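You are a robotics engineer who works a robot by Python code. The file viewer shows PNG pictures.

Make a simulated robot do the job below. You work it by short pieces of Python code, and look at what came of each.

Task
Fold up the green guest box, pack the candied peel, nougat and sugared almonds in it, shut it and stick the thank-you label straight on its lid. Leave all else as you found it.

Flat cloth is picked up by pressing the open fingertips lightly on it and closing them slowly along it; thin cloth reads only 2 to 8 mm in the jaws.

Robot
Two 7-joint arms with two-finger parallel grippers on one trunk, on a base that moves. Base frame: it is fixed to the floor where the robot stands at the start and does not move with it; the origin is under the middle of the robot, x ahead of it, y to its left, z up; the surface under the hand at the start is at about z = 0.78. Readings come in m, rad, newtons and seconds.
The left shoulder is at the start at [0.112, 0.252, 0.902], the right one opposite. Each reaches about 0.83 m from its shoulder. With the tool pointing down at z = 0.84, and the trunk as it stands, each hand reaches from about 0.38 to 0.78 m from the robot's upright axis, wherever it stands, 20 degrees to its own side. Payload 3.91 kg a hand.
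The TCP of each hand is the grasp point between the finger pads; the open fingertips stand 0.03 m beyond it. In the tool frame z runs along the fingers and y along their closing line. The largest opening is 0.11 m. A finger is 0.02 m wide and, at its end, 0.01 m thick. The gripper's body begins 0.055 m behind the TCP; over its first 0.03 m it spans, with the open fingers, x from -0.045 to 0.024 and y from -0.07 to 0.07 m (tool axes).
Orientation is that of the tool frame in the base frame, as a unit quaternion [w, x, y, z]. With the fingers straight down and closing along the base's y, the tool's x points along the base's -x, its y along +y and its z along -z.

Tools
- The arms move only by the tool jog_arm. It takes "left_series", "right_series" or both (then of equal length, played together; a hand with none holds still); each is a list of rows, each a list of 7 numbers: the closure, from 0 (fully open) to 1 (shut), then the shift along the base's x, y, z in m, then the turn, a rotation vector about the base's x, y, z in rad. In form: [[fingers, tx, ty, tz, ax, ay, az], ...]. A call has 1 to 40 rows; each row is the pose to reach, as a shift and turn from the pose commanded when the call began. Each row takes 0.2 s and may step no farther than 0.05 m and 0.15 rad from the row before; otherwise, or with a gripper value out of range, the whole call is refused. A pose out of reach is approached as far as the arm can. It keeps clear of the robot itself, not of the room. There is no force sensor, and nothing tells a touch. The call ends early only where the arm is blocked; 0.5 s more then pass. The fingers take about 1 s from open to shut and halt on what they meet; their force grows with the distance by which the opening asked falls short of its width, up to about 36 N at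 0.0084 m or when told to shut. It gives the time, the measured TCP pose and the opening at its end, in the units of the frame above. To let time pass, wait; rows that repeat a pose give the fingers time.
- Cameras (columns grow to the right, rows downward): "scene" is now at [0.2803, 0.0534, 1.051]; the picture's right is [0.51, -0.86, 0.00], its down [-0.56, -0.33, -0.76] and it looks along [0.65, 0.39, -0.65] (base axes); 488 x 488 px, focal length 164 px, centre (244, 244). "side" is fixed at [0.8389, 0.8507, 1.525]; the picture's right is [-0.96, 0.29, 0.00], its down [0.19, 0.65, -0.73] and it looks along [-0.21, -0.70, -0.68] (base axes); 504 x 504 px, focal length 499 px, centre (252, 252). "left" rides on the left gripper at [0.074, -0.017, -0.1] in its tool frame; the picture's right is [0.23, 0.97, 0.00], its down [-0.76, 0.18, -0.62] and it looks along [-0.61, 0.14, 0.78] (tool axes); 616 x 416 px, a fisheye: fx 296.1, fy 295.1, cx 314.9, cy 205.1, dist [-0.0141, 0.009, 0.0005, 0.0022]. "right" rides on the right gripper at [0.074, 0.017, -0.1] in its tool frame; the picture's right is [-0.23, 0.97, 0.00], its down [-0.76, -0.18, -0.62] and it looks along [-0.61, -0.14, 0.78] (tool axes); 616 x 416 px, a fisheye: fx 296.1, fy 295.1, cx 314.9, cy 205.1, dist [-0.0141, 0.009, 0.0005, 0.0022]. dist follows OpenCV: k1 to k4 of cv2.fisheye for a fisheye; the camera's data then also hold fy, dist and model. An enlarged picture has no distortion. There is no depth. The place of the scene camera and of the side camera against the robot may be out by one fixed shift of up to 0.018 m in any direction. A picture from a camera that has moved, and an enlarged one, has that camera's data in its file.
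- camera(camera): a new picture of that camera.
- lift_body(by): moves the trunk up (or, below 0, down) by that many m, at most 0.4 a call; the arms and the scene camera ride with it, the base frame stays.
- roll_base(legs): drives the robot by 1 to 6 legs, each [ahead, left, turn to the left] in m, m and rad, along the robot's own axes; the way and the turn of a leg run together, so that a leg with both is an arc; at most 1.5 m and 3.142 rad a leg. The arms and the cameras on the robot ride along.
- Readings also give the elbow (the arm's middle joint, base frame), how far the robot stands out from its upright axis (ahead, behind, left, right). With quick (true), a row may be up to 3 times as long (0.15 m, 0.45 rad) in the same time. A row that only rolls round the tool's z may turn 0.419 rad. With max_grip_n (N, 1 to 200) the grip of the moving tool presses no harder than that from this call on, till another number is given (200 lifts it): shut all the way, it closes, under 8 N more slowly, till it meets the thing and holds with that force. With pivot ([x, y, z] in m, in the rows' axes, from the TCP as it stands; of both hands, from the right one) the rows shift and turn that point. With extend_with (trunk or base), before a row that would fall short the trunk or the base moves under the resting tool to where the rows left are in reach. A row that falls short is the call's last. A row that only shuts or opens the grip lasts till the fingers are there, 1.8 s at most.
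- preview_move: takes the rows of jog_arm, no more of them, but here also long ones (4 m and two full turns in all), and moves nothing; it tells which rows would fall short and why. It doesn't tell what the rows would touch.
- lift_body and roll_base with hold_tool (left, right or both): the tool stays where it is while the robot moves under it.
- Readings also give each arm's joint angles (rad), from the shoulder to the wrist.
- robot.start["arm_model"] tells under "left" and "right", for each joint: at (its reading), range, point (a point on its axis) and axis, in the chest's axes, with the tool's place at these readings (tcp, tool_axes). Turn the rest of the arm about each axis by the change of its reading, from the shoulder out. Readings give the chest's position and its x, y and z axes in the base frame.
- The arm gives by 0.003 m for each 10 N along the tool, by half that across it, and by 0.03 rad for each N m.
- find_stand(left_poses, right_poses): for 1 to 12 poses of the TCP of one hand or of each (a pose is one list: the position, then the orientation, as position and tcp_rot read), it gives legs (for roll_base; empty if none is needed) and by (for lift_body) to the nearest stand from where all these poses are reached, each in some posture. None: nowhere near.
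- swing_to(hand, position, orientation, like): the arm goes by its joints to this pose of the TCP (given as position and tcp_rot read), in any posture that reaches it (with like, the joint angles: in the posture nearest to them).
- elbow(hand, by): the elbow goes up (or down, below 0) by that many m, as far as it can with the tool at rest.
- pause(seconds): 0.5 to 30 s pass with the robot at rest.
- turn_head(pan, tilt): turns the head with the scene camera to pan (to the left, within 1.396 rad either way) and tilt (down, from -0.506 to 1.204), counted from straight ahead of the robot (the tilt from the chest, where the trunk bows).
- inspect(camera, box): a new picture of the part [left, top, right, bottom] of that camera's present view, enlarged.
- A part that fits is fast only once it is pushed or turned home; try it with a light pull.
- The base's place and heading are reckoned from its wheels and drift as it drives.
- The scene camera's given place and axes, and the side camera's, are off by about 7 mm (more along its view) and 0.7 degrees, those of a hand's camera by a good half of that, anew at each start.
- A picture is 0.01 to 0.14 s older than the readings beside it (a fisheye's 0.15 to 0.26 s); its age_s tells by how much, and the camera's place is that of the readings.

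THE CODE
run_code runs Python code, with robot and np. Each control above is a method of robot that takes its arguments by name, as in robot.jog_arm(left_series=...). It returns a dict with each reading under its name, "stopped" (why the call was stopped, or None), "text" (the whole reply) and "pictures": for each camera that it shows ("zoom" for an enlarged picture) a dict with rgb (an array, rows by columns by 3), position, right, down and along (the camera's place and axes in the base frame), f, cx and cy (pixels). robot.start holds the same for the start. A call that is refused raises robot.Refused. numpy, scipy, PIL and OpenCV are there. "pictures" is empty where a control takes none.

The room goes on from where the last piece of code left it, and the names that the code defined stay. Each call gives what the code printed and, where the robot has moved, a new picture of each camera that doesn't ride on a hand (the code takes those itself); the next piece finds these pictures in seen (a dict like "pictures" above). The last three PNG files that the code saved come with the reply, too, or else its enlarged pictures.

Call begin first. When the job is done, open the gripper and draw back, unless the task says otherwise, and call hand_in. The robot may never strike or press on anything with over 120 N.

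Request:
begin()

```text
The code runs in /workdir/runs/start0.
t: 0.0
left_position: [0.5046, 0.2894, 0.9946]
left_tcp_rot: [0.0, 0.0, 1.0, 0.0]
left_opening: 0.11
left_joint angles: [2.901, 0.846, -1.555, 1.618, 2.03, -2.011, 0.878]
left_elbow: [0.3099, 0.4828, 1.0434]
right_position: [0.4135, -0.1275, 1.0291]
right_tcp_rot: [0.0, 0.0, 1.0, 0.0]
right_opening: 0.11
right_joint angles: [2.854, 0.522, -1.251, 1.756, -0.915, 2.011, -1.672]
right_elbow: [0.3637, -0.391, 1.0721]
trunk travel left (down, up): [-0.164, 0.35]
robot x, y, heading: [-0.0004, -0.0003, -0.002]
stands out: [0.557, 0.324, 0.55, 0.465]
chest position: [0.096, -0.0012, 0.9144]
chest axes: [[0.7536, 0.0, -0.6573], [0.0, 1.0, 0.0], [0.6573, 0.0, 0.7536]]
head pan, tilt: [0.536, 0.709]
at 0 s; pictures: scene, side
```

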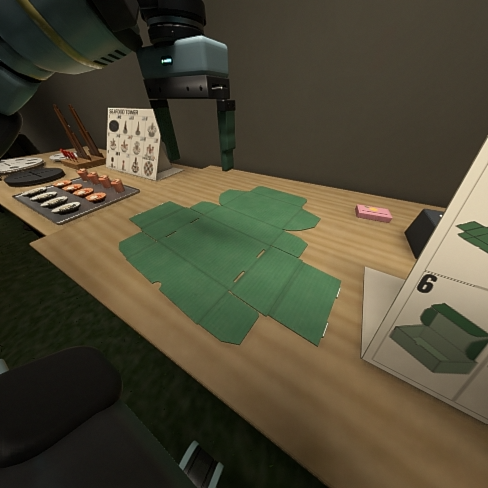

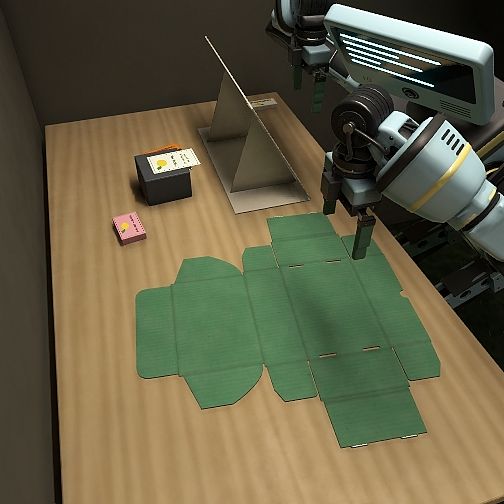

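```python
import json, time
from PIL import Image
print(robot.start.keys())
print(robot.start["arm_model"])
print(robot.start.get("text"))
def save(p, name):
    Image.fromarray(np.asarray(p["rgb"]).astype(np.uint8)).save(name)
r = robot.camera(camera="left"); print(r.keys()); print({k:v for k,v in r["pictures"]["left"].items() if k!="rgb"}); save(r["pictures"]["left"],"l.png")
r = robot.camera(camera="right"); save(r["pictures"]["right"],"r.png")
r = robot.inspect(camera="side", box=[110,190,460,460]); save(r["pictures"]["zoom"],"z.png"); print({k:v for k,v in r["pictures"]["zoom"].items() if k!="rgb"}, r["pictures"]["zoom"]["rgb"].shape)
```

```text
dict_keys(['stopped', 'text', 't', 'left_position', 'left_tcp_rot', 'left_opening', 'left_joint angles', 'left_elbow', 'right_position', 'right_tcp_rot', 'right_opening', 'right_joint angles', 'right_elbow', 'trunk travel left (down, up)', 'robot x, y, heading', 'stands out', 'chest position', 'chest axes', 'head pan, tilt', 'pictures', 'arm_model'])
{'left': {'at': [2.90004, 0.84718, -1.55526, 1.61722, 2.02964, -2.0101, 0.87808], 'range': [[-1.15192, 2.96706], [-0.40143, 2.56563], [-2.56563, 2.56563], [0.03491, 2.51327], [-2.86234, 2.86234], [-2.00713, 2.00713], [-3.00197, 3.00197]], 'point': [[0.02, 0.182, 0.0], [0.02, 0.252, 0.0], [0.0358, 0.3268, 0.0642], [0.0776, 0.4816, 0.2359], [0.098, 0.4347, 0.325], [0.1307, 0.2893, 0.4714], [0.1669, 0.2893, 0.43]], 'axis': [[0.0, -1.0, 0.0], [-0.971, 0.0, 0.2392], [-0.1584, -0.7494, -0.6428], [0.9736, -0.0103, -0.2279], [-0.1567, 0.696, -0.7007], [-0.5799, -0.6391, -0.5052], [-0.657, 0.0002, 0.7539]], 'slides': [False, False, False, False, False, False, False], 'tcp': [0.2556, 0.2892, 0.3282], 'tool_axes': [[-0.7539, -0.0007, -0.657], [-0.0004, 1.0, -0.0006], [0.657, -0.0002, -0.7539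]]}, 'right': {'at': [2.85379, 0.52185, -1.25053, 1.75615, -0.91473, 2.00992, -1.67272], 'range': [[-1.15192, 2.96706], [-0.40143, 2.56563], [-2.56563, 2.56563], [0.03491, 2.51327], [-2.86234, 2.86234], [-2.00713, 2.00713], [-3.00197, 3.00197]], 'point': [[0.02, -0.182, 0.0], [0.02, -0.252, 0.0], [0.0446, -0.3018, 0.083], [0.0968, -0.3932, 0.2929], [0.0825, -0.3148, 0.3579], [0.0387, -0.1267, 0.4374], [0.0748, -0.1267, 0.3959]], 'axis': [[0.0, -1.0, 0.0], [0.9589, 0.0, -0.2838], [0.246, -0.4985, 0.8312], [-0.9547, -0.2728, 0.1189], [-0.21, 0.9006, 0.3806], [-0.7495, 0.1017, -0.6542], [0.6576, -0.0004, -0.7534]], 'slides': [False, False, False, False, False, False, False], 'tcp': [0.1636, -0.1268, 0.2942], 'tool_axes': [[-0.7534, 0.0, -0.6576], [0.0003, 1.0, -0.0003], [0.6576, -0.0004, -0.7534]]}}
t: 0.0
left_position: [0.5046, 0.2894, 0.9946]
left_tcp_rot: [0.0, 0.0, 1.0, 0.0]
left_opening: 0.11
left_joint angles: [2.901, 0.846, -1.555, 1.618, 2.03, -2.011, 0.878]
left_elbow: [0.3099, 0.4828, 1.0434]
right_position: [0.4135, -0.1275, 1.0291]
right_tcp_rot: [0.0, 0.0, 1.0, 0.0]
right_opening: 0.11
right_joint angles: [2.854, 0.522, -1.251, 1.756, -0.915, 2.011, -1.672]
right_elbow: [0.3637, -0.391, 1.0721]
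trunk travel left (down, up): [-0.164, 0.35]
robot x, y, heading: [-0.0004, -0.0003, -0.002]
stands out: [0.557, 0.324, 0.55, 0.465]
chest position: [0.096, -0.0012, 0.9144]
chest axes: [[0.7536, 0.0, -0.6573], [0.0, 1.0, 0.0], [0.6573, 0.0, 0.7536]]
head pan, tilt: [0.536, 0.709]
dict_keys(['stopped', 'text', 'taken', 'pictures'])
{'position': array([0.4314, 0.2716, 1.0946]), 'right': array([-2.273e-01,  9.738e-01,  4.000e-04]), 'down': array([0.762 , 0.1775, 0.6227]), 'along': array([ 0.6064,  0.1419, -0.7824]), 'f': 296.1, 'cx': 314.9, 'cy': 205.1, 'fy': 295.1, 'dist': array([-0.0141,  0.009 ,  0.0005,  0.0022]), 'model': 'fisheye', 'age_s': 0.173}
{'position': array([0.8389, 0.8507, 1.525 ]), 'right': array([-0.9584,  0.2855,  0.    ]), 'down': array([ 0.194 ,  0.6513, -0.7336]), 'along': array([-0.2094, -0.7031, -0.6796]), 'f': 718.1, 'cx': 204.5, 'cy': 146.9, 'age_s': 0.062} (504, 504, 3)
at 0 s; pictures: l.png, r.png, z.png
```

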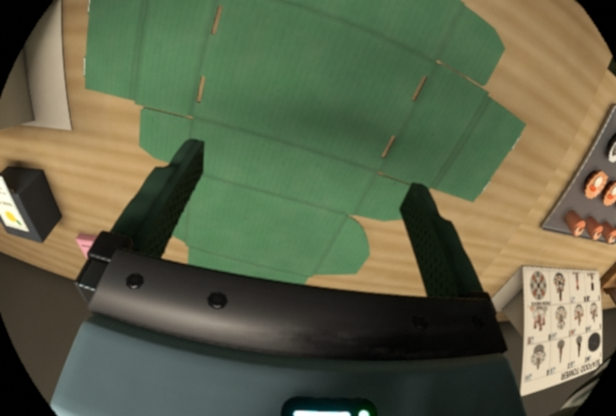

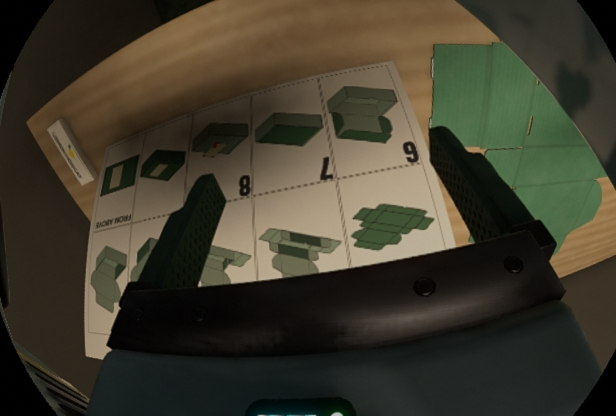

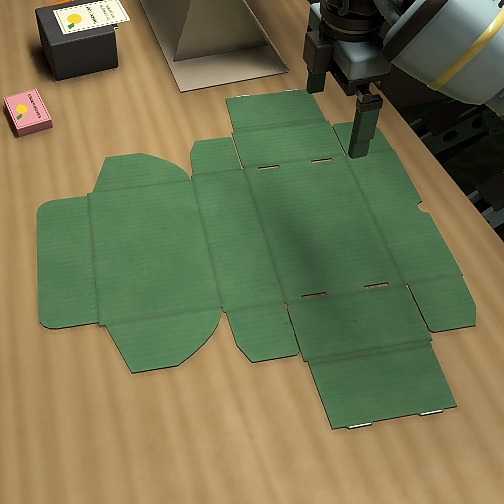

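```python
r = robot.turn_head(pan=-0.5, tilt=0.45)
print(r["text"])
r = robot.inspect(camera="scene", box=[60,60,440,440]); save(r["pictures"]["zoom"],"z.png")
```

```text
t: 1.0
left_position: [0.5046, 0.2895, 0.9946]
left_tcp_rot: [0.0, 0.0, 1.0, 0.0]
left_opening: 0.11
left_joint angles: [2.901, 0.846, -1.555, 1.618, 2.03, -2.011, 0.878]
left_elbow: [0.3099, 0.4828, 1.0434]
right_position: [0.4135, -0.1275, 1.0291]
right_tcp_rot: [0.0, 0.0, 1.0, 0.0]
right_opening: 0.11
right_joint angles: [2.854, 0.522, -1.251, 1.756, -0.915, 2.011, -1.672]
right_elbow: [0.3637, -0.391, 1.0721]
trunk travel left (down, up): [-0.164, 0.35]
robot x, y, heading: [-0.0004, -0.0003, -0.002]
stands out: [0.557, 0.324, 0.55, 0.465]
chest position: [0.096, -0.0012, 0.9144]
chest axes: [[0.7536, 0.0, -0.6573], [0.0, 1.0, 0.0], [0.6573, 0.0, 0.7536]]
head pan, tilt: [0.536, 0.709]
cut short: leg 1
at 1 s; pictures: scene, side, z.png
```

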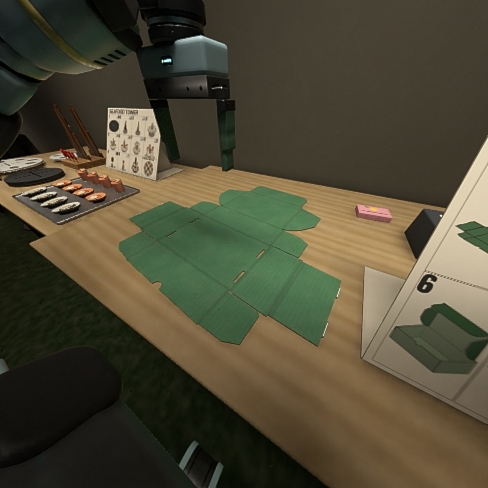

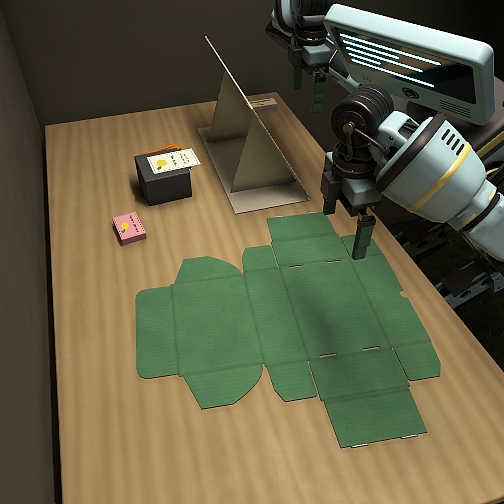

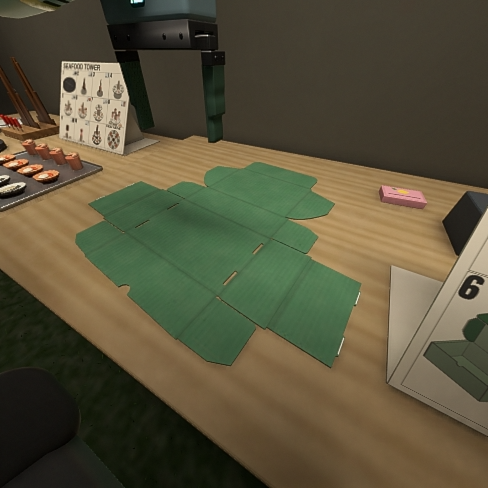

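```python
from scipy.spatial.transform import Rotation as Rot
import cv2
def q2R(q): return Rot.from_quat([q[1],q[2],q[3],q[0]]).as_matrix()
def R2q(R):
    x,y,z,w = Rot.from_matrix(R).as_quat(); return [w,x,y,z]
rows=[[0,0.0,-0.03*i,0.012*i,0,0,0] for i in range(1,9)]
print(robot.preview_move(right_series=rows)["text"])
r=robot.jog_arm(right_series=rows); print(r["text"])
r = robot.turn_head(pan=-0.5, tilt=0.45)
print(r["text"])
```

```text
right hand would fall short: row 2, 3, 4, 5, 6, 7, 8 (row 2: joint 1, 6 at its end (1 is at the shoulder); short by 0.022 m and 0.0 rad; another posture of the arm reaches the last pose; with extend_with the robot looks for a place from which the rows are in reach)
t: 1.9
left_position: [0.5048, 0.2897, 0.9944]
left_tcp_rot: [0.0, 0.0, 1.0, 0.0]
left_opening: 0.11
left_joint angles: [2.899, 0.848, -1.555, 1.618, 2.03, -2.009, 0.878]
left_elbow: [0.3099, 0.4828, 1.0434]
right_position: [0.412, -0.1655, 1.0443]
right_tcp_rot: [0.0, 0.0, 1.0, 0.0]
right_opening: 0.11
right_joint angles: [2.955, 0.628, -1.351, 1.751, -0.864, 2.014, -1.791]
right_elbow: [0.3312, -0.4235, 1.0849]
right hand out of reach, approached as far as the arm can: row 2 (row 2: joint 1, 6 at its end (1 is at the shoulder); short by 0.022 m and 0.0 rad)
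right joints allow a turn about the tool's z of: [0.698, -1.222]
trunk travel left (down, up): [-0.164, 0.35]
robot x, y, heading: [-0.0004, -0.0002, -0.002]
stands out: [0.558, 0.324, 0.55, 0.495]
chest position: [0.096, -0.001, 0.9147]
chest axes: [[0.7538, -0.0001, -0.6571], [-0.0001, 1.0, -0.0002], [0.6571, 0.0002, 0.7538]]
head pan, tilt: [0.536, 0.709]
t: 4.3
left_position: [0.5046, 0.2894, 0.9946]
left_tcp_rot: [0.0, 0.0, 1.0, 0.0]
left_opening: 0.11
left_joint angles: [2.899, 0.848, -1.555, 1.618, 2.03, -2.009, 0.878]
left_elbow: [0.3099, 0.4828, 1.0434]
right_position: [0.4117, -0.1659, 1.0444]
right_tcp_rot: [0.0, 0.0, 1.0, 0.0]
right_opening: 0.11
right_joint angles: [2.955, 0.628, -1.349, 1.751, -0.864, 2.014, -1.791]
right_elbow: [0.3312, -0.4235, 1.0849]
trunk travel left (down, up): [-0.164, 0.35]
robot x, y, heading: [-0.0004, -0.0003, -0.002]
stands out: [0.557, 0.324, 0.55, 0.495]
chest position: [0.0959, -0.0012, 0.9147]
chest axes: [[0.7539, 0.0, -0.657], [0.0, 1.0, 0.0], [0.657, 0.0, 0.7539]]
head pan, tilt: [-0.497, 0.45]
at 4 s; pictures: scene, side
```

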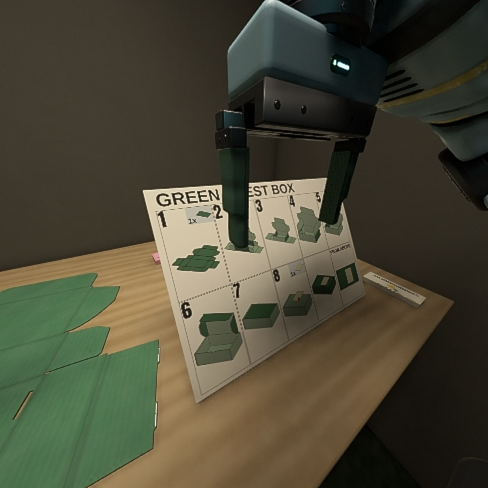

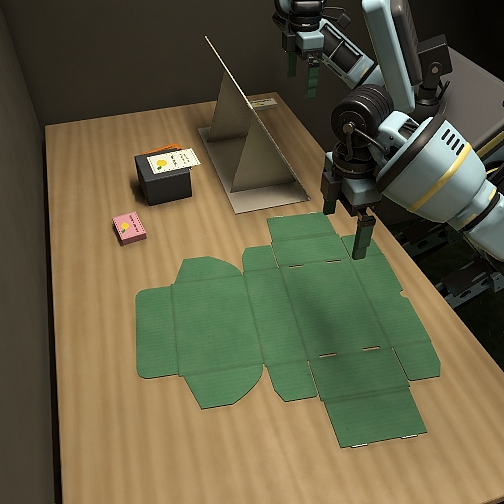

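```python
r = robot.inspect(camera="scene", box=[145,170,275,300]); save(r["pictures"]["zoom"],"z1.png")
r = robot.inspect(camera="scene", box=[245,170,375,300]); save(r["pictures"]["zoom"],"z2.png")
r = robot.inspect(camera="scene", box=[175,240,365,410]); save(r["pictures"]["zoom"],"z3.png")
```

```text
at 4 s; pictures: z1.png, z2.png, z3.png
```

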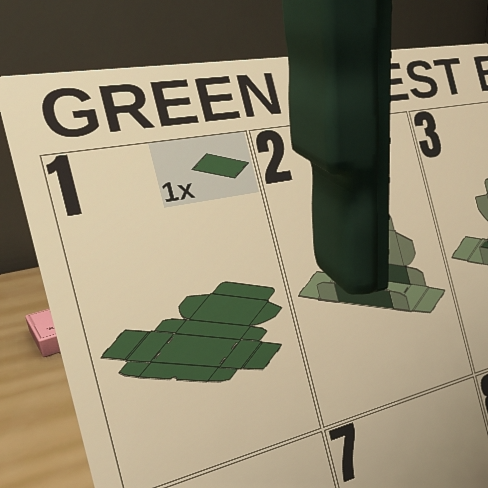

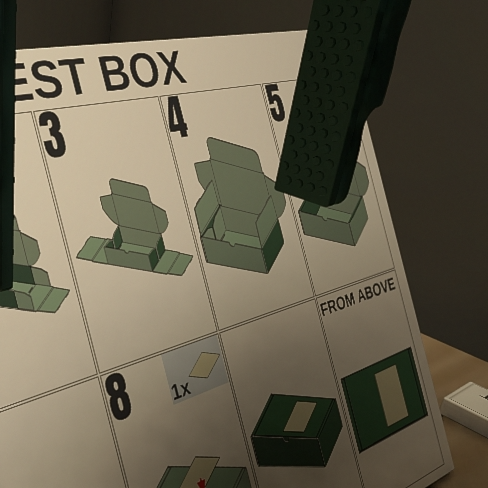

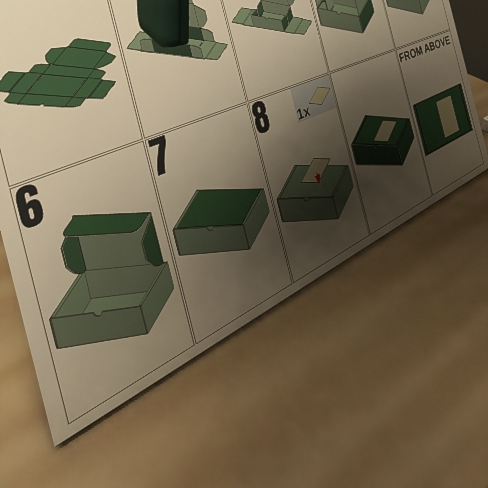

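```python
lib = r'''
import numpy as np, cv2, time
from PIL import Image, ImageDraw
from scipy.spatial.transform import Rotation as Rot, Slerp
from scipy.optimize import least_squares
np.set_printoptions(precision=4, suppress=True, linewidth=160)
A=np.array
def q2R(q): return Rot.from_quat([q[1],q[2],q[3],q[0]]).as_matrix()
def R2q(R):
    x,y,z,w = Rot.from_matrix(R).as_quat(); return [float(w),float(x),float(y),float(z)]
def rv(v): return Rot.from_rotvec(v).as_matrix()
def Rx(d): return rv([np.radians(d),0,0])
def Ry(d): return rv([0,np.radians(d),0])
def Rz(d): return rv([0,0,np.radians(d)])
def unit(v): v=A(v,float); return v/np.linalg.norm(v)
RD=q2R([0,0,1,0])
def Rzy(z,y):
    z=unit(z); y=A(y,float); y=unit(y-z*(y@z)); return np.c_[np.cross(y,z),y,z]
def save(p,name,scale=1):
    a=p["rgb"] if isinstance(p,dict) else p
    im=Image.fromarray(np.asarray(a).astype(np.uint8))
    if scale!=1: im=im.resize((int(im.width*scale),int(im.height*scale)),Image.BICUBIC)
    im.save(name)
def ray(p,u,v):
    fy=p.get("fy",p["f"])
    x=(u-p["cx"])/p["f"]; y=(v-p["cy"])/fy
    if p.get("model")=="fisheye":
        td=np.hypot(x,y); k=p["dist"]; t=td
        for _ in range(20): t=td/(1+k[0]*t**2+k[1]*t**4+k[2]*t**6+k[3]*t**8)
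        s=np.sin(t)/max(td,1e-9); d=A([x*s,y*s,np.cos(t)])
    else: d=unit([x,y,1])
    return unit(d[0]*A(p["right"])+d[1]*A(p["down"])+d[2]*A(p["along"]))
def bp(p,u,v,z):
    d=ray(p,u,v); o=A(p["position"]); return o+d*(z-o[2])/d[2]
def proj(p,X):
    X=np.asarray(X,float); d=X-A(p["position"])
    x=d@A(p["right"]); y=d@A(p["down"]); z=d@A(p["along"]); fy=p.get("fy",p["f"])
    if p.get("model")=="fisheye":
        r=np.hypot(x,y); t=np.arctan2(r,z); k=p["dist"]; td=t*(1+k[0]*t**2+k[1]*t**4+k[2]*t**6+k[3]*t**8)
        s=td/np.maximum(r,1e-9); return np.stack([p["cx"]+p["f"]*x*s,p["cy"]+fy*y*s],-1)
    z=np.maximum(z,1e-6)
    return np.stack([p["cx"]+p["f"]*x/z,p["cy"]+fy*y/z],-1)
def tri(obs):
    M=np.zeros((3,3)); b=np.zeros(3)
    for p,u,v in obs:
        d=ray(p,u,v); P=np.eye(3)-np.outer(d,d); M+=P; b+=P@A(p["position"])
    X=np.linalg.solve(M,b)
    return X,[float(np.linalg.norm(np.cross(X-A(p["position"]),ray(p,u,v)))) for p,u,v in obs]
def ortho(p,x0,x1,y0,y1,z,res=0.001):
    # top view: up = +x, left = +y
    xs=np.arange(x1,x0,-res); ys=np.arange(y1,y0,-res)
    X=np.stack(list(np.meshgrid(xs,ys,indexing="ij"))+[np.full((len(xs),len(ys)),z)],-1)
    uv=proj(p,X).astype(np.float32)
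    return cv2.remap(np.asarray(p["rgb"]).astype(np.uint8),uv[...,0],uv[...,1],cv2.INTER_CUBIC)
def grid(img,x1,y1,res,step=0.05):
    img=img.copy(); H,W=img.shape[:2]
    for x in np.arange(np.floor(x1/step)*step,x1-H*res,-step):
        r=int(round((x1-x)/res)); cv2.line(img,(0,r),(12,r),(255,255,0),1); cv2.putText(img,"%.2f"%x,(14,r+4),0,0.38,(255,255,0),1)
        for y in np.arange(np.floor(y1/step)*step,y1-W*res,-step):
            c=int(round((y1-y)/res)); cv2.drawMarker(img,(c,r),(255,255,0),0,5,1)
    for y in np.arange(np.floor(y1/step)*step,y1-W*res,-step):
        c=int(round((y1-y)/res)); cv2.putText(img,"%.2f"%y,(c-14,12),0,0.38,(255,255,0),1)
    return img
def fk(model,q,frames=False):
    R=np.eye(3); t=np.zeros(3); pts=[]; axs=[]
    for i in range(7):
        a=unit(model["axis"][i]); p=A(model["point"][i])
        pts.append(R@p+t); axs.append(R@a)
        Ri=rv(a*(q[i]-model["at"][i])); t=R@(p-Ri@p)+t; R=R@Ri
    P=R@A(model["tcp"])+t; Rt=R@A(model["tool_axes"]).T
    if frames: return P,Rt,A(pts),A(axs)
    return P,Rt
'''
open("lib.py","w").write(lib); exec(lib)
AM=robot.start["arm_model"]
S=robot.pause(seconds=0.5)
def chest(S): return A(S["chest position"]),A(S["chest axes"]).T
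cp,cR=chest(S)
for h in ["left","right"]:
    P,Rt,pts,axs=fk(AM[h],S[h+"_joint angles"],True)
    print(h,cp+cR@P,S[h+"_position"]); print(cR@Rt); print(cp+pts@cR.T); print(axs@cR.T)
    P,Rt,pts,axs=fk(AM[h],np.zeros(7),True)
    print("zero",P,Rt,pts,axs,sep="\n")
```

```text
left [0.5042 0.288  0.9938] [0.5046, 0.2894, 0.9946]
[[-1.     -0.0004 -0.0004]
 [-0.0004  1.     -0.0014]
 [ 0.0004 -0.0014 -1.    ]]
[[0.111  0.1808 0.9016]
 [0.111  0.2508 0.9016]
 [0.1651 0.3257 0.9395]
 [0.3094 0.4806 1.0413]
 [0.3833 0.4337 1.095 ]
 [0.5042 0.2883 1.1838]
 [0.5043 0.2882 1.1288]]
[[ 0.     -1.      0.    ]
 [-0.574   0.      0.8189]
 [-0.5417 -0.75   -0.3796]
 [ 0.5836 -0.0105 -0.812 ]
 [-0.5788  0.696  -0.4249]
 [-0.7693 -0.6389  0.0012]
 [ 0.0004  0.0014  1.    ]]
zero
[ 0.0201  0.252  -0.83  ]
[[-1.     -0.      0.0001]
 [-0.      1.     -0.    ]
 [-0.0001 -0.     -1.    ]]
[[ 0.02    0.182   0.    ]
 [ 0.02    0.252   0.    ]
 [ 0.02    0.252  -0.0998]
 [ 0.05    0.252  -0.3328]
 [ 0.02    0.252  -0.4311]
 [ 0.02    0.252  -0.64  ]
 [ 0.0201  0.252  -0.695 ]]
[[ 0.     -1.      0.    ]
 [ 1.      0.      0.    ]
 [ 0.     -0.      1.    ]
 [-0.     -1.     -0.    ]
 [ 0.0001 -0.      1.    ]
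 [-0.     -1.      0.    ]
 [-0.0001  0.      1.    ]]
right [ 0.4124 -0.1676  1.0435] [0.4117, -0.1659, 1.0444]
[[-1.     -0.0019  0.0007]
 [-0.002   1.     -0.0018]
 [-0.0007 -0.0018 -1.    ]]
[[ 0.111  -0.1832  0.9016]
 [ 0.111  -0.2532  0.9016]
 [ 0.1745 -0.3119  0.9515]
 [ 0.3319 -0.425   1.0841]
 [ 0.3715 -0.3514  1.1439]
 [ 0.4123 -0.1672  1.2336]
 [ 0.4123 -0.1673  1.1786]]
[[ 0.     -1.      0.    ]
 [ 0.619   0.     -0.7854]
 [ 0.6355 -0.5876  0.5009]
 [-0.7053 -0.1779  0.6862]
 [ 0.1951  0.8819  0.4292]
 [-0.9763  0.2165 -0.001 ]
 [ 0.0007 -0.0018 -1.    ]]
zero
[ 0.02   -0.2522 -0.83  ]
[[-1.     -0.      0.0001]
 [-0.0001  1.     -0.0001]
 [-0.0001 -0.0001 -1.    ]]
[[ 0.02   -0.182   0.    ]
 [ 0.02   -0.252   0.    ]
 [ 0.02   -0.252  -0.0999]
 [ 0.05   -0.2521 -0.3328]
 [ 0.02   -0.2521 -0.4311]
 [ 0.02   -0.2521 -0.64  ]
 [ 0.02   -0.2522 -0.695 ]]
[[ 0.     -1.      0.    ]
 [-1.      0.     -0.0001]
 [ 0.0001 -0.     -1.    ]
 [ 0.0001 -1.      0.0001]
 [ 0.     -0.0001 -1.    ]
 [ 0.0001 -1.      0.0001]
 [ 0.0001 -0.0001 -1.    ]]
at 5 s; pictures: scene, side
```

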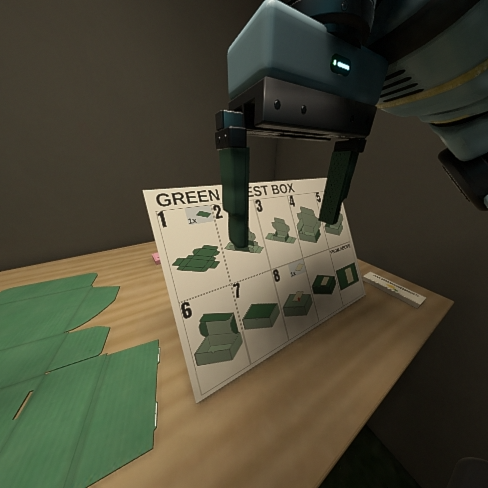

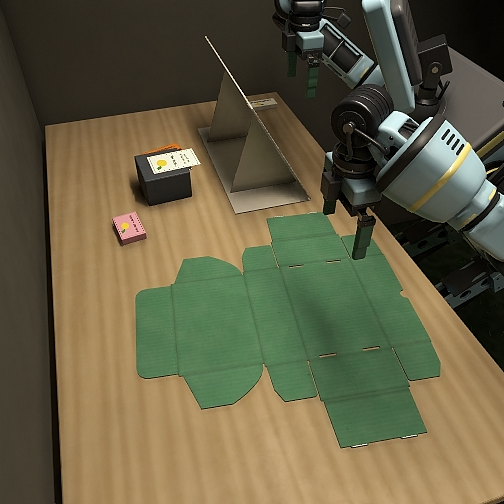

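```python
S=robot.lift_body(by=0.25); print(S["text"])
S=robot.turn_head(pan=0.0, tilt=0.8); print(S["head pan, tilt"])
```

```text
t: 8.5
left_position: [0.5053, 0.2897, 1.2437]
left_tcp_rot: [-0.002, 0.0, 1.0, 0.001]
left_opening: 0.11
left_joint angles: [2.583, 0.738, -1.569, 1.396, 1.943, -2.014, 0.744]
left_elbow: [0.2862, 0.4557, 1.2925]
right_position: [0.4143, -0.1669, 1.2931]
right_tcp_rot: [0.002, 0.001, 1.0, 0.003]
right_opening: 0.11
right_joint angles: [2.686, 0.579, -1.442, 1.583, -0.949, 2.009, -1.953]
right_elbow: [0.2905, -0.409, 1.3351]
trunk travel left (down, up): [-0.414, 0.1]
robot x, y, heading: [-0.0004, -0.0003, -0.002]
stands out: [0.559, 0.286, 0.521, 0.48]
chest position: [0.0421, -0.0, 1.1582]
chest axes: [[0.9019, 0.0, -0.4319], [0.0, 1.0, 0.0], [0.4319, 0.0, 0.9019]]
head pan, tilt: [-0.497, 0.45]
[0.0, 0.798]
at 10 s; pictures: scene, side
```

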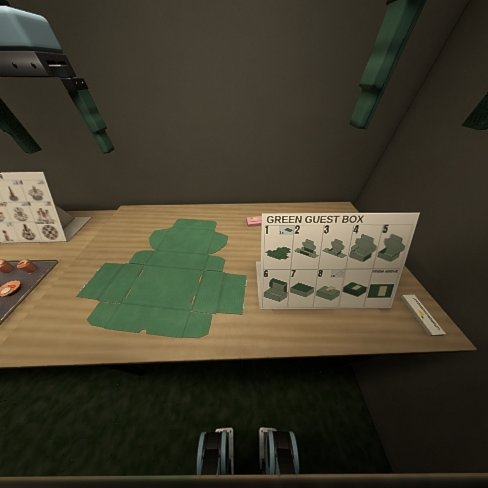

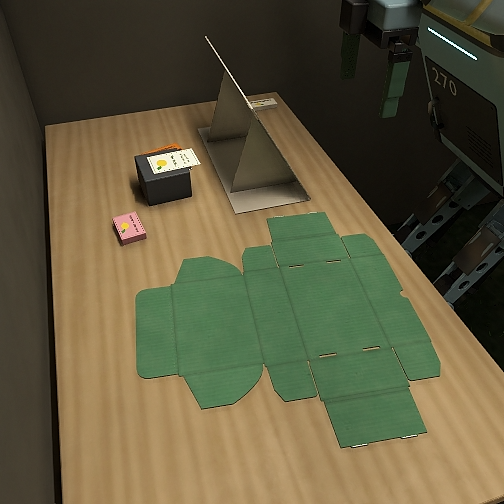

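```python
print({k:v for k,v in seen["scene"].items() if k!="rgb"})
ims=[]
for b in ([255,210,335,290],[335,210,415,290],[255,250,335,330],[330,250,410,330]):
    ims.append(robot.inspect(camera="scene", box=b)["pictures"]["zoom"]["rgb"])
save(np.hstack(ims[:2]),"a.png",1.5); save(np.hstack(ims[2:]),"b.png",1.5)
ims=[robot.inspect(camera="scene", box=[385,275,465,355])["pictures"]["zoom"]["rgb"],
cv2.resize(robot.inspect(camera="side", box=[100,130,220,250])["pictures"]["zoom"]["rgb"],(488,488))]
save(np.hstack(ims),"c.png",1.5)
```

```text
{'position': array([ 0.2075, -0.    ,  1.3066]), 'right': array([-0.0001, -1.    ,  0.    ]), 'down': array([-0.7161,  0.0001, -0.6979]), 'along': array([ 0.6979, -0.0001, -0.7161]), 'f': 163.5, 'cx': 244.0, 'cy': 244.0, 'age_s': 0.032}
at 10 s; pictures: a.png, b.png, c.png
```

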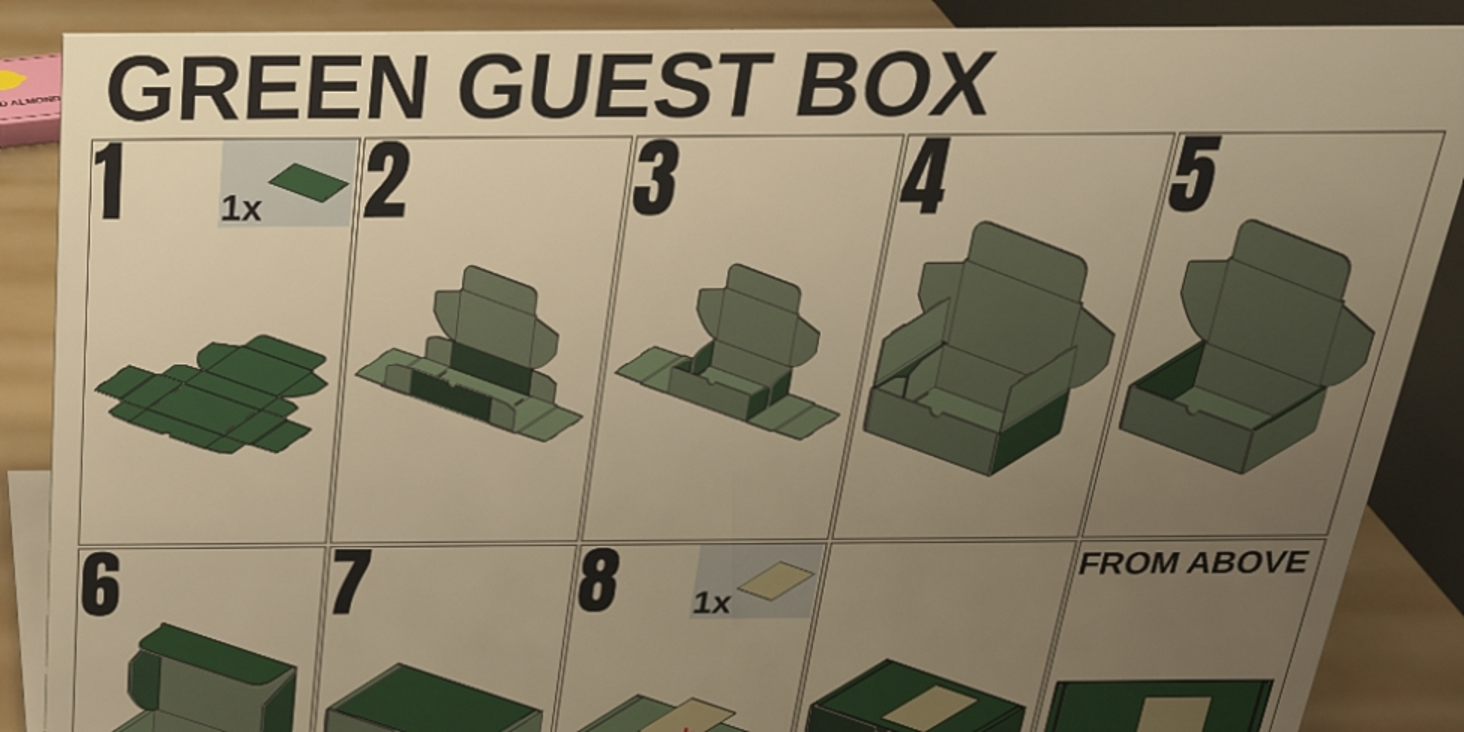

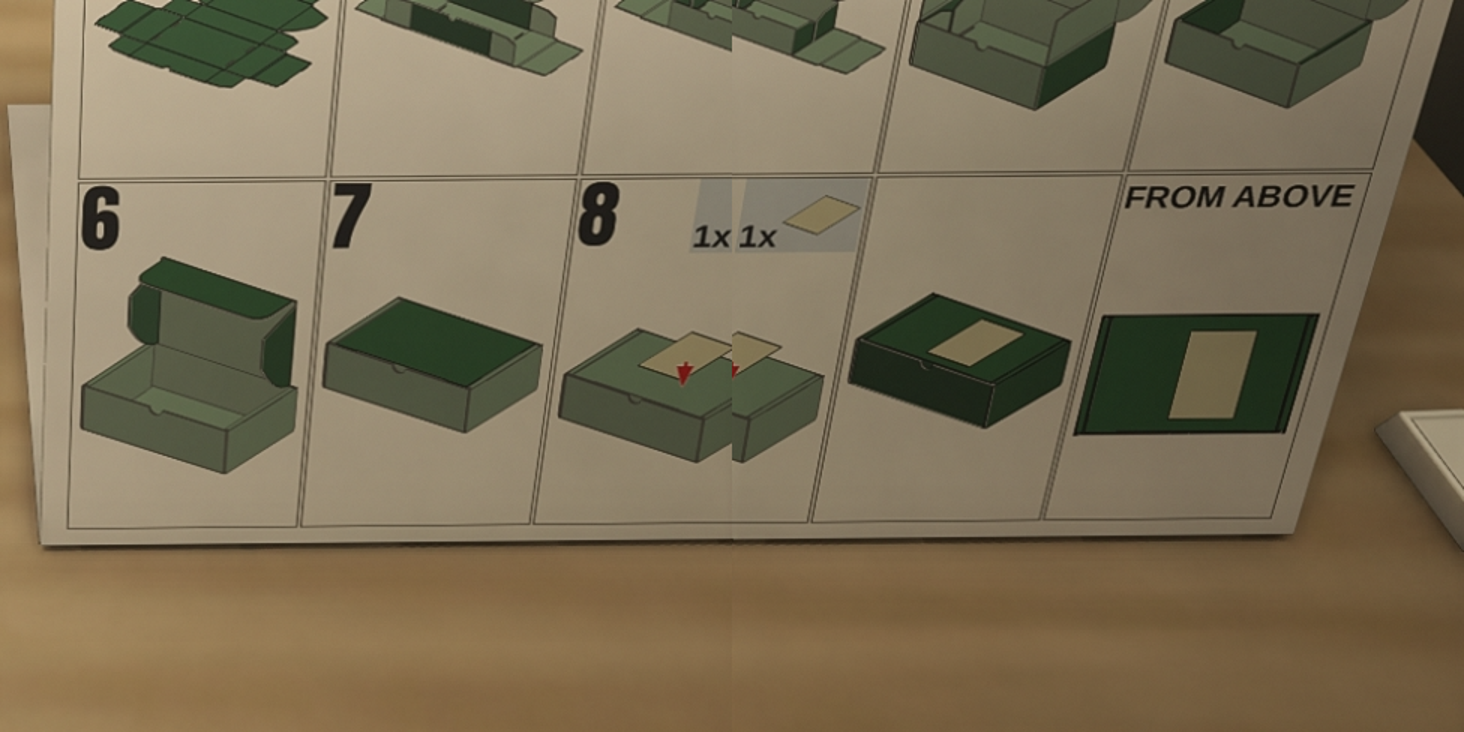

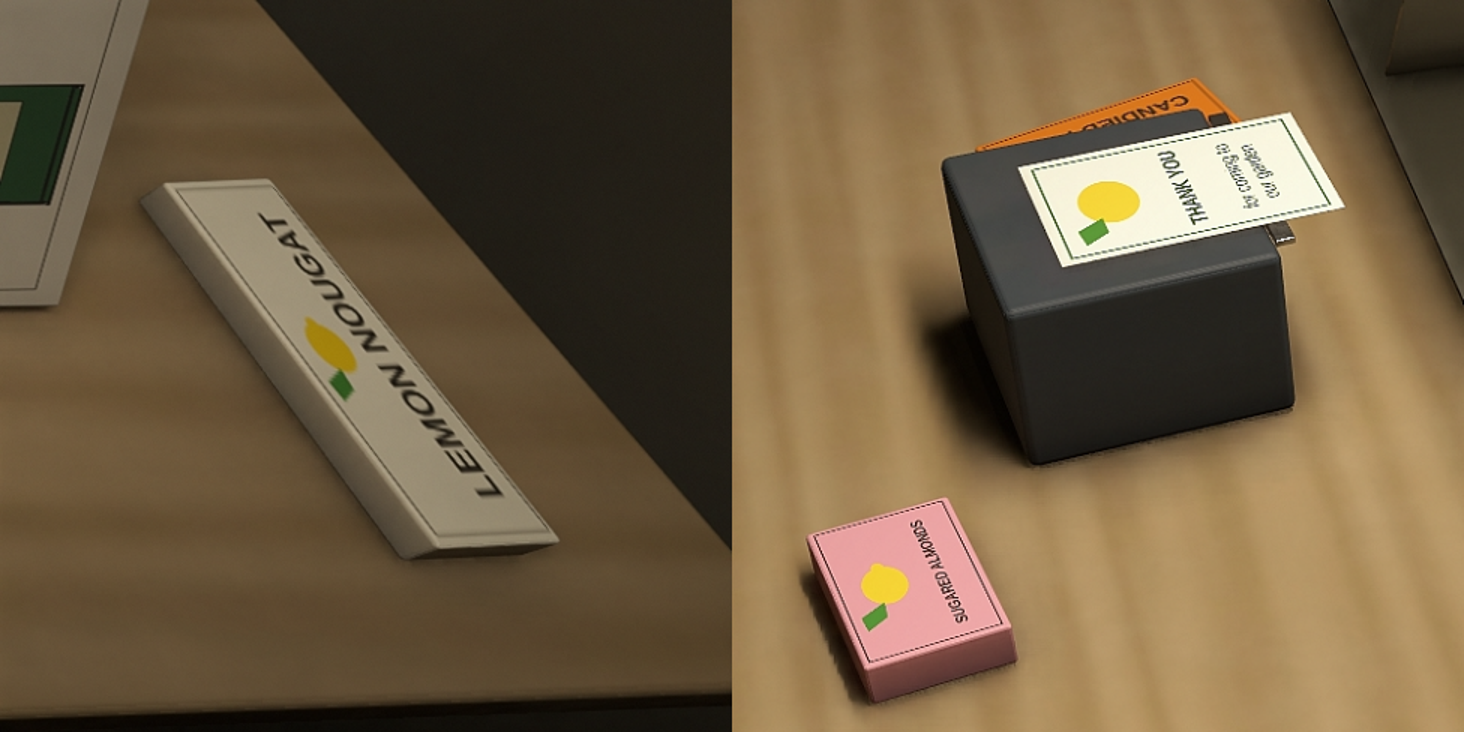

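```python
pS=robot.inspect(camera="scene", box=[70,190,260,380])["pictures"]["zoom"]
pD=robot.inspect(camera="side", box=[125,170,450,495])["pictures"]["zoom"]
a=grid(ortho(pS,0.30,0.92,-0.08,0.62,0.78,0.0008),0.92,0.62,0.0008)
b=grid(ortho(pD,0.30,0.92,-0.08,0.62,0.78,0.0008),0.92,0.62,0.0008)
save(a,"a.png");save(b,"b.png")
c=grid(ortho(seen["side"],0.2,1.05,-0.8,0.8,0.78,0.002),1.05,0.8,0.002,0.1)
d=grid(ortho(seen["scene"],0.2,1.05,-0.8,0.8,0.78,0.002),1.05,0.8,0.002,0.1)
save(np.vstack([c,d]),"c.png")
```

```text
at 10 s; pictures: a.png, b.png, c.png
```

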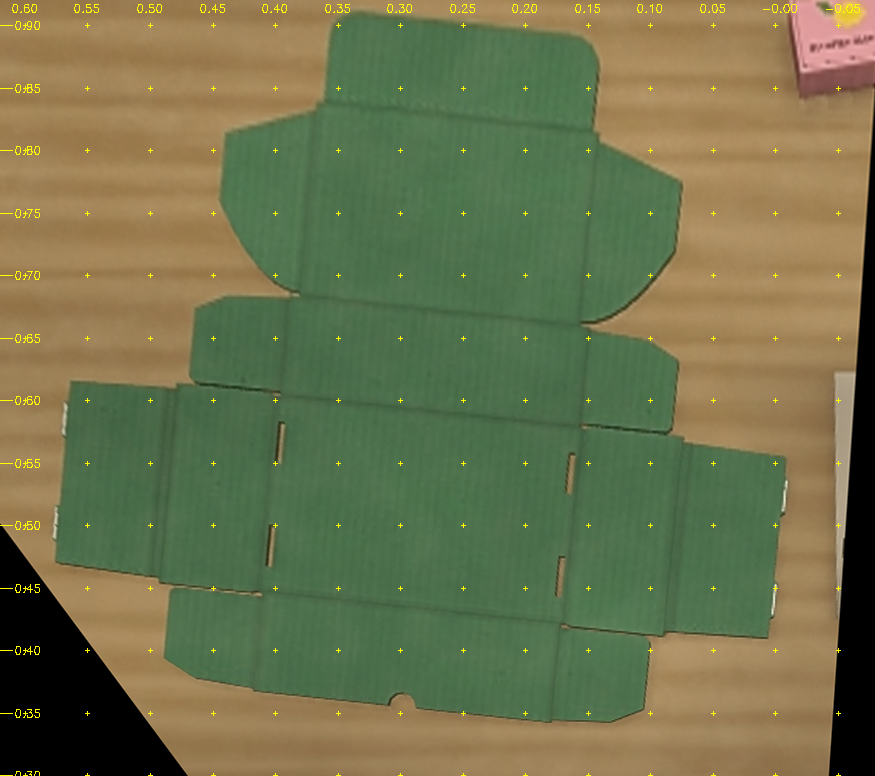

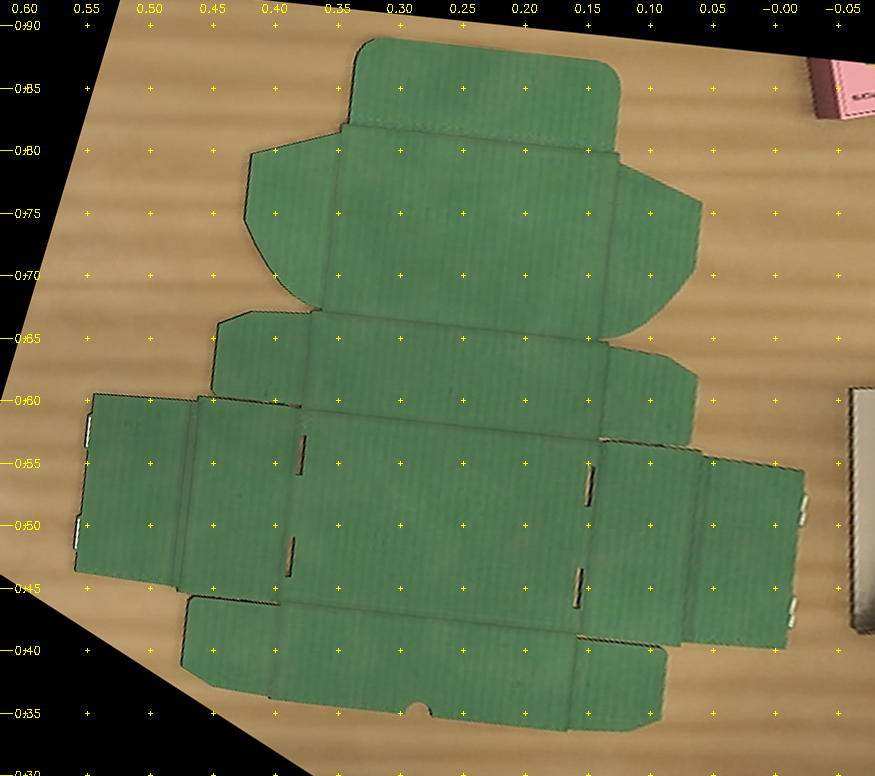

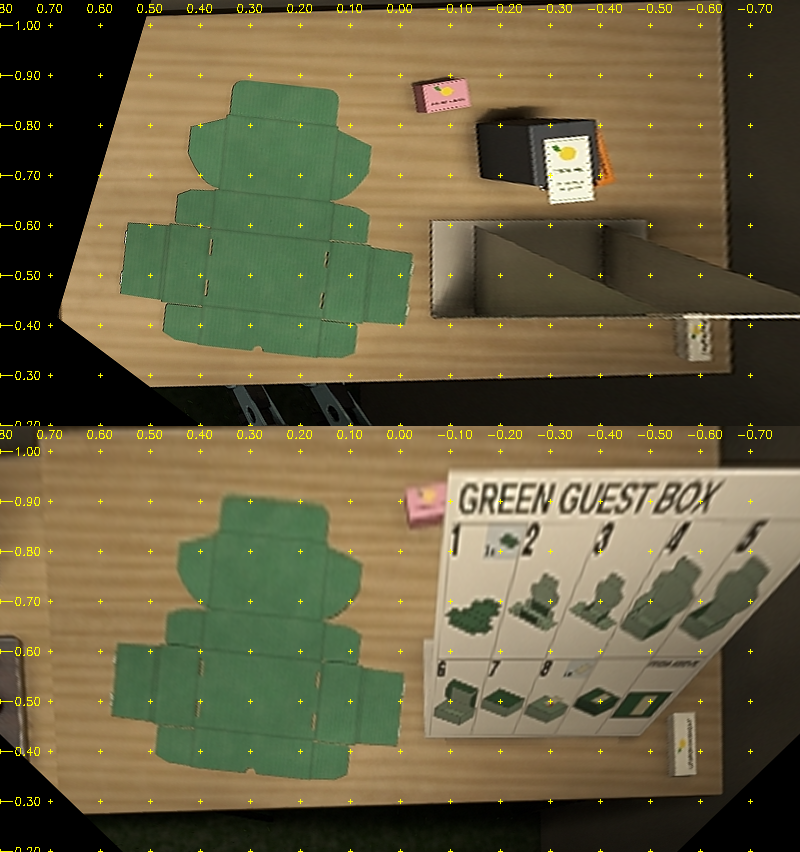

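```python
ims=[]
for pan,tilt in [(1.2,0.9),(0.0,1.2),(-1.2,0.9)]:
    S=robot.turn_head(pan=pan,tilt=tilt); print(S["head pan, tilt"],S["stopped"])
    ims.append(robot.camera(camera="scene")["pictures"]["scene"]["rgb"])
im=np.hstack(ims).astype(float); save(255*(im/255)**0.6,"a.png")
S=robot.turn_head(pan=0.3,tilt=0.9)
```

```text
[1.201, 0.901] None
[0.0, 1.199] None
[-1.201, 0.899] None
at 17 s; pictures: scene, side, a.png
```

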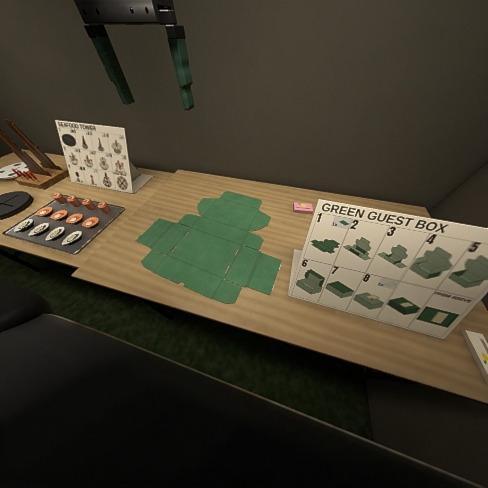

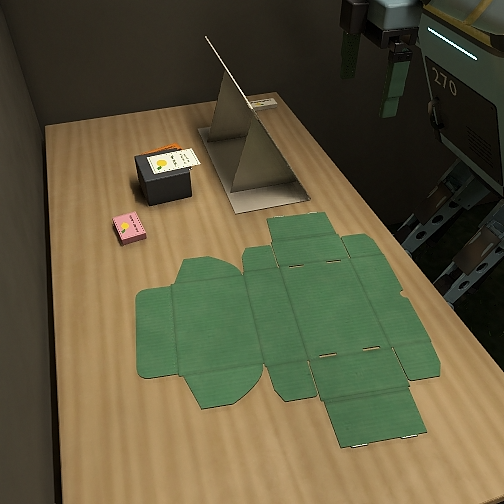

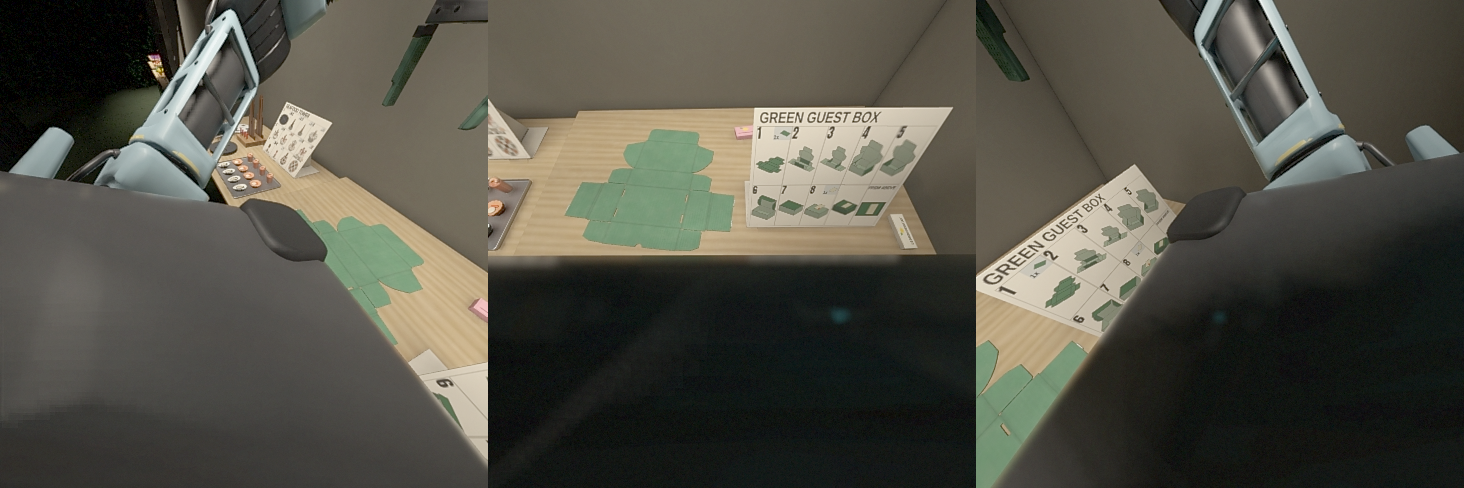

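```python
side0=robot.inspect(camera="side", box=[125,170,450,495])["pictures"]["zoom"]
side_start=seen["side"]
S=robot.roll_base(legs=[[-0.03,0.30,0.0]]); print(S["text"])
S=robot.turn_head(pan=0.0,tilt=0.8)
```

```text
t: 20.9
left_position: [0.472, 0.5914, 1.2469]
left_tcp_rot: [-0.001, -0.001, 1.0, 0.001]
left_opening: 0.11
left_joint angles: [2.585, 0.737, -1.567, 1.396, 1.943, -2.014, 0.745]
left_elbow: [0.2516, 0.751, 1.2916]
right_position: [0.3811, 0.1346, 1.2946]
right_tcp_rot: [0.002, 0.0, 1.0, 0.003]
right_opening: 0.11
right_joint angles: [2.688, 0.578, -1.442, 1.581, -0.949, 2.009, -1.953]
right_elbow: [0.2581, -0.1055, 1.3346]
trunk travel left (down, up): [-0.412, 0.102]
robot x, y, heading: [-0.0293, 0.2996, 0.002]
stands out: [0.558, 0.286, 0.521, 0.479]
chest position: [0.0108, 0.3005, 1.1587]
chest axes: [[0.902, 0.0014, -0.4316], [-0.0016, 1.0, -0.0003], [0.4316, 0.0009, 0.902]]
head pan, tilt: [0.3, 0.901]
at 22 s; pictures: scene, side, 036_zoom.png
```

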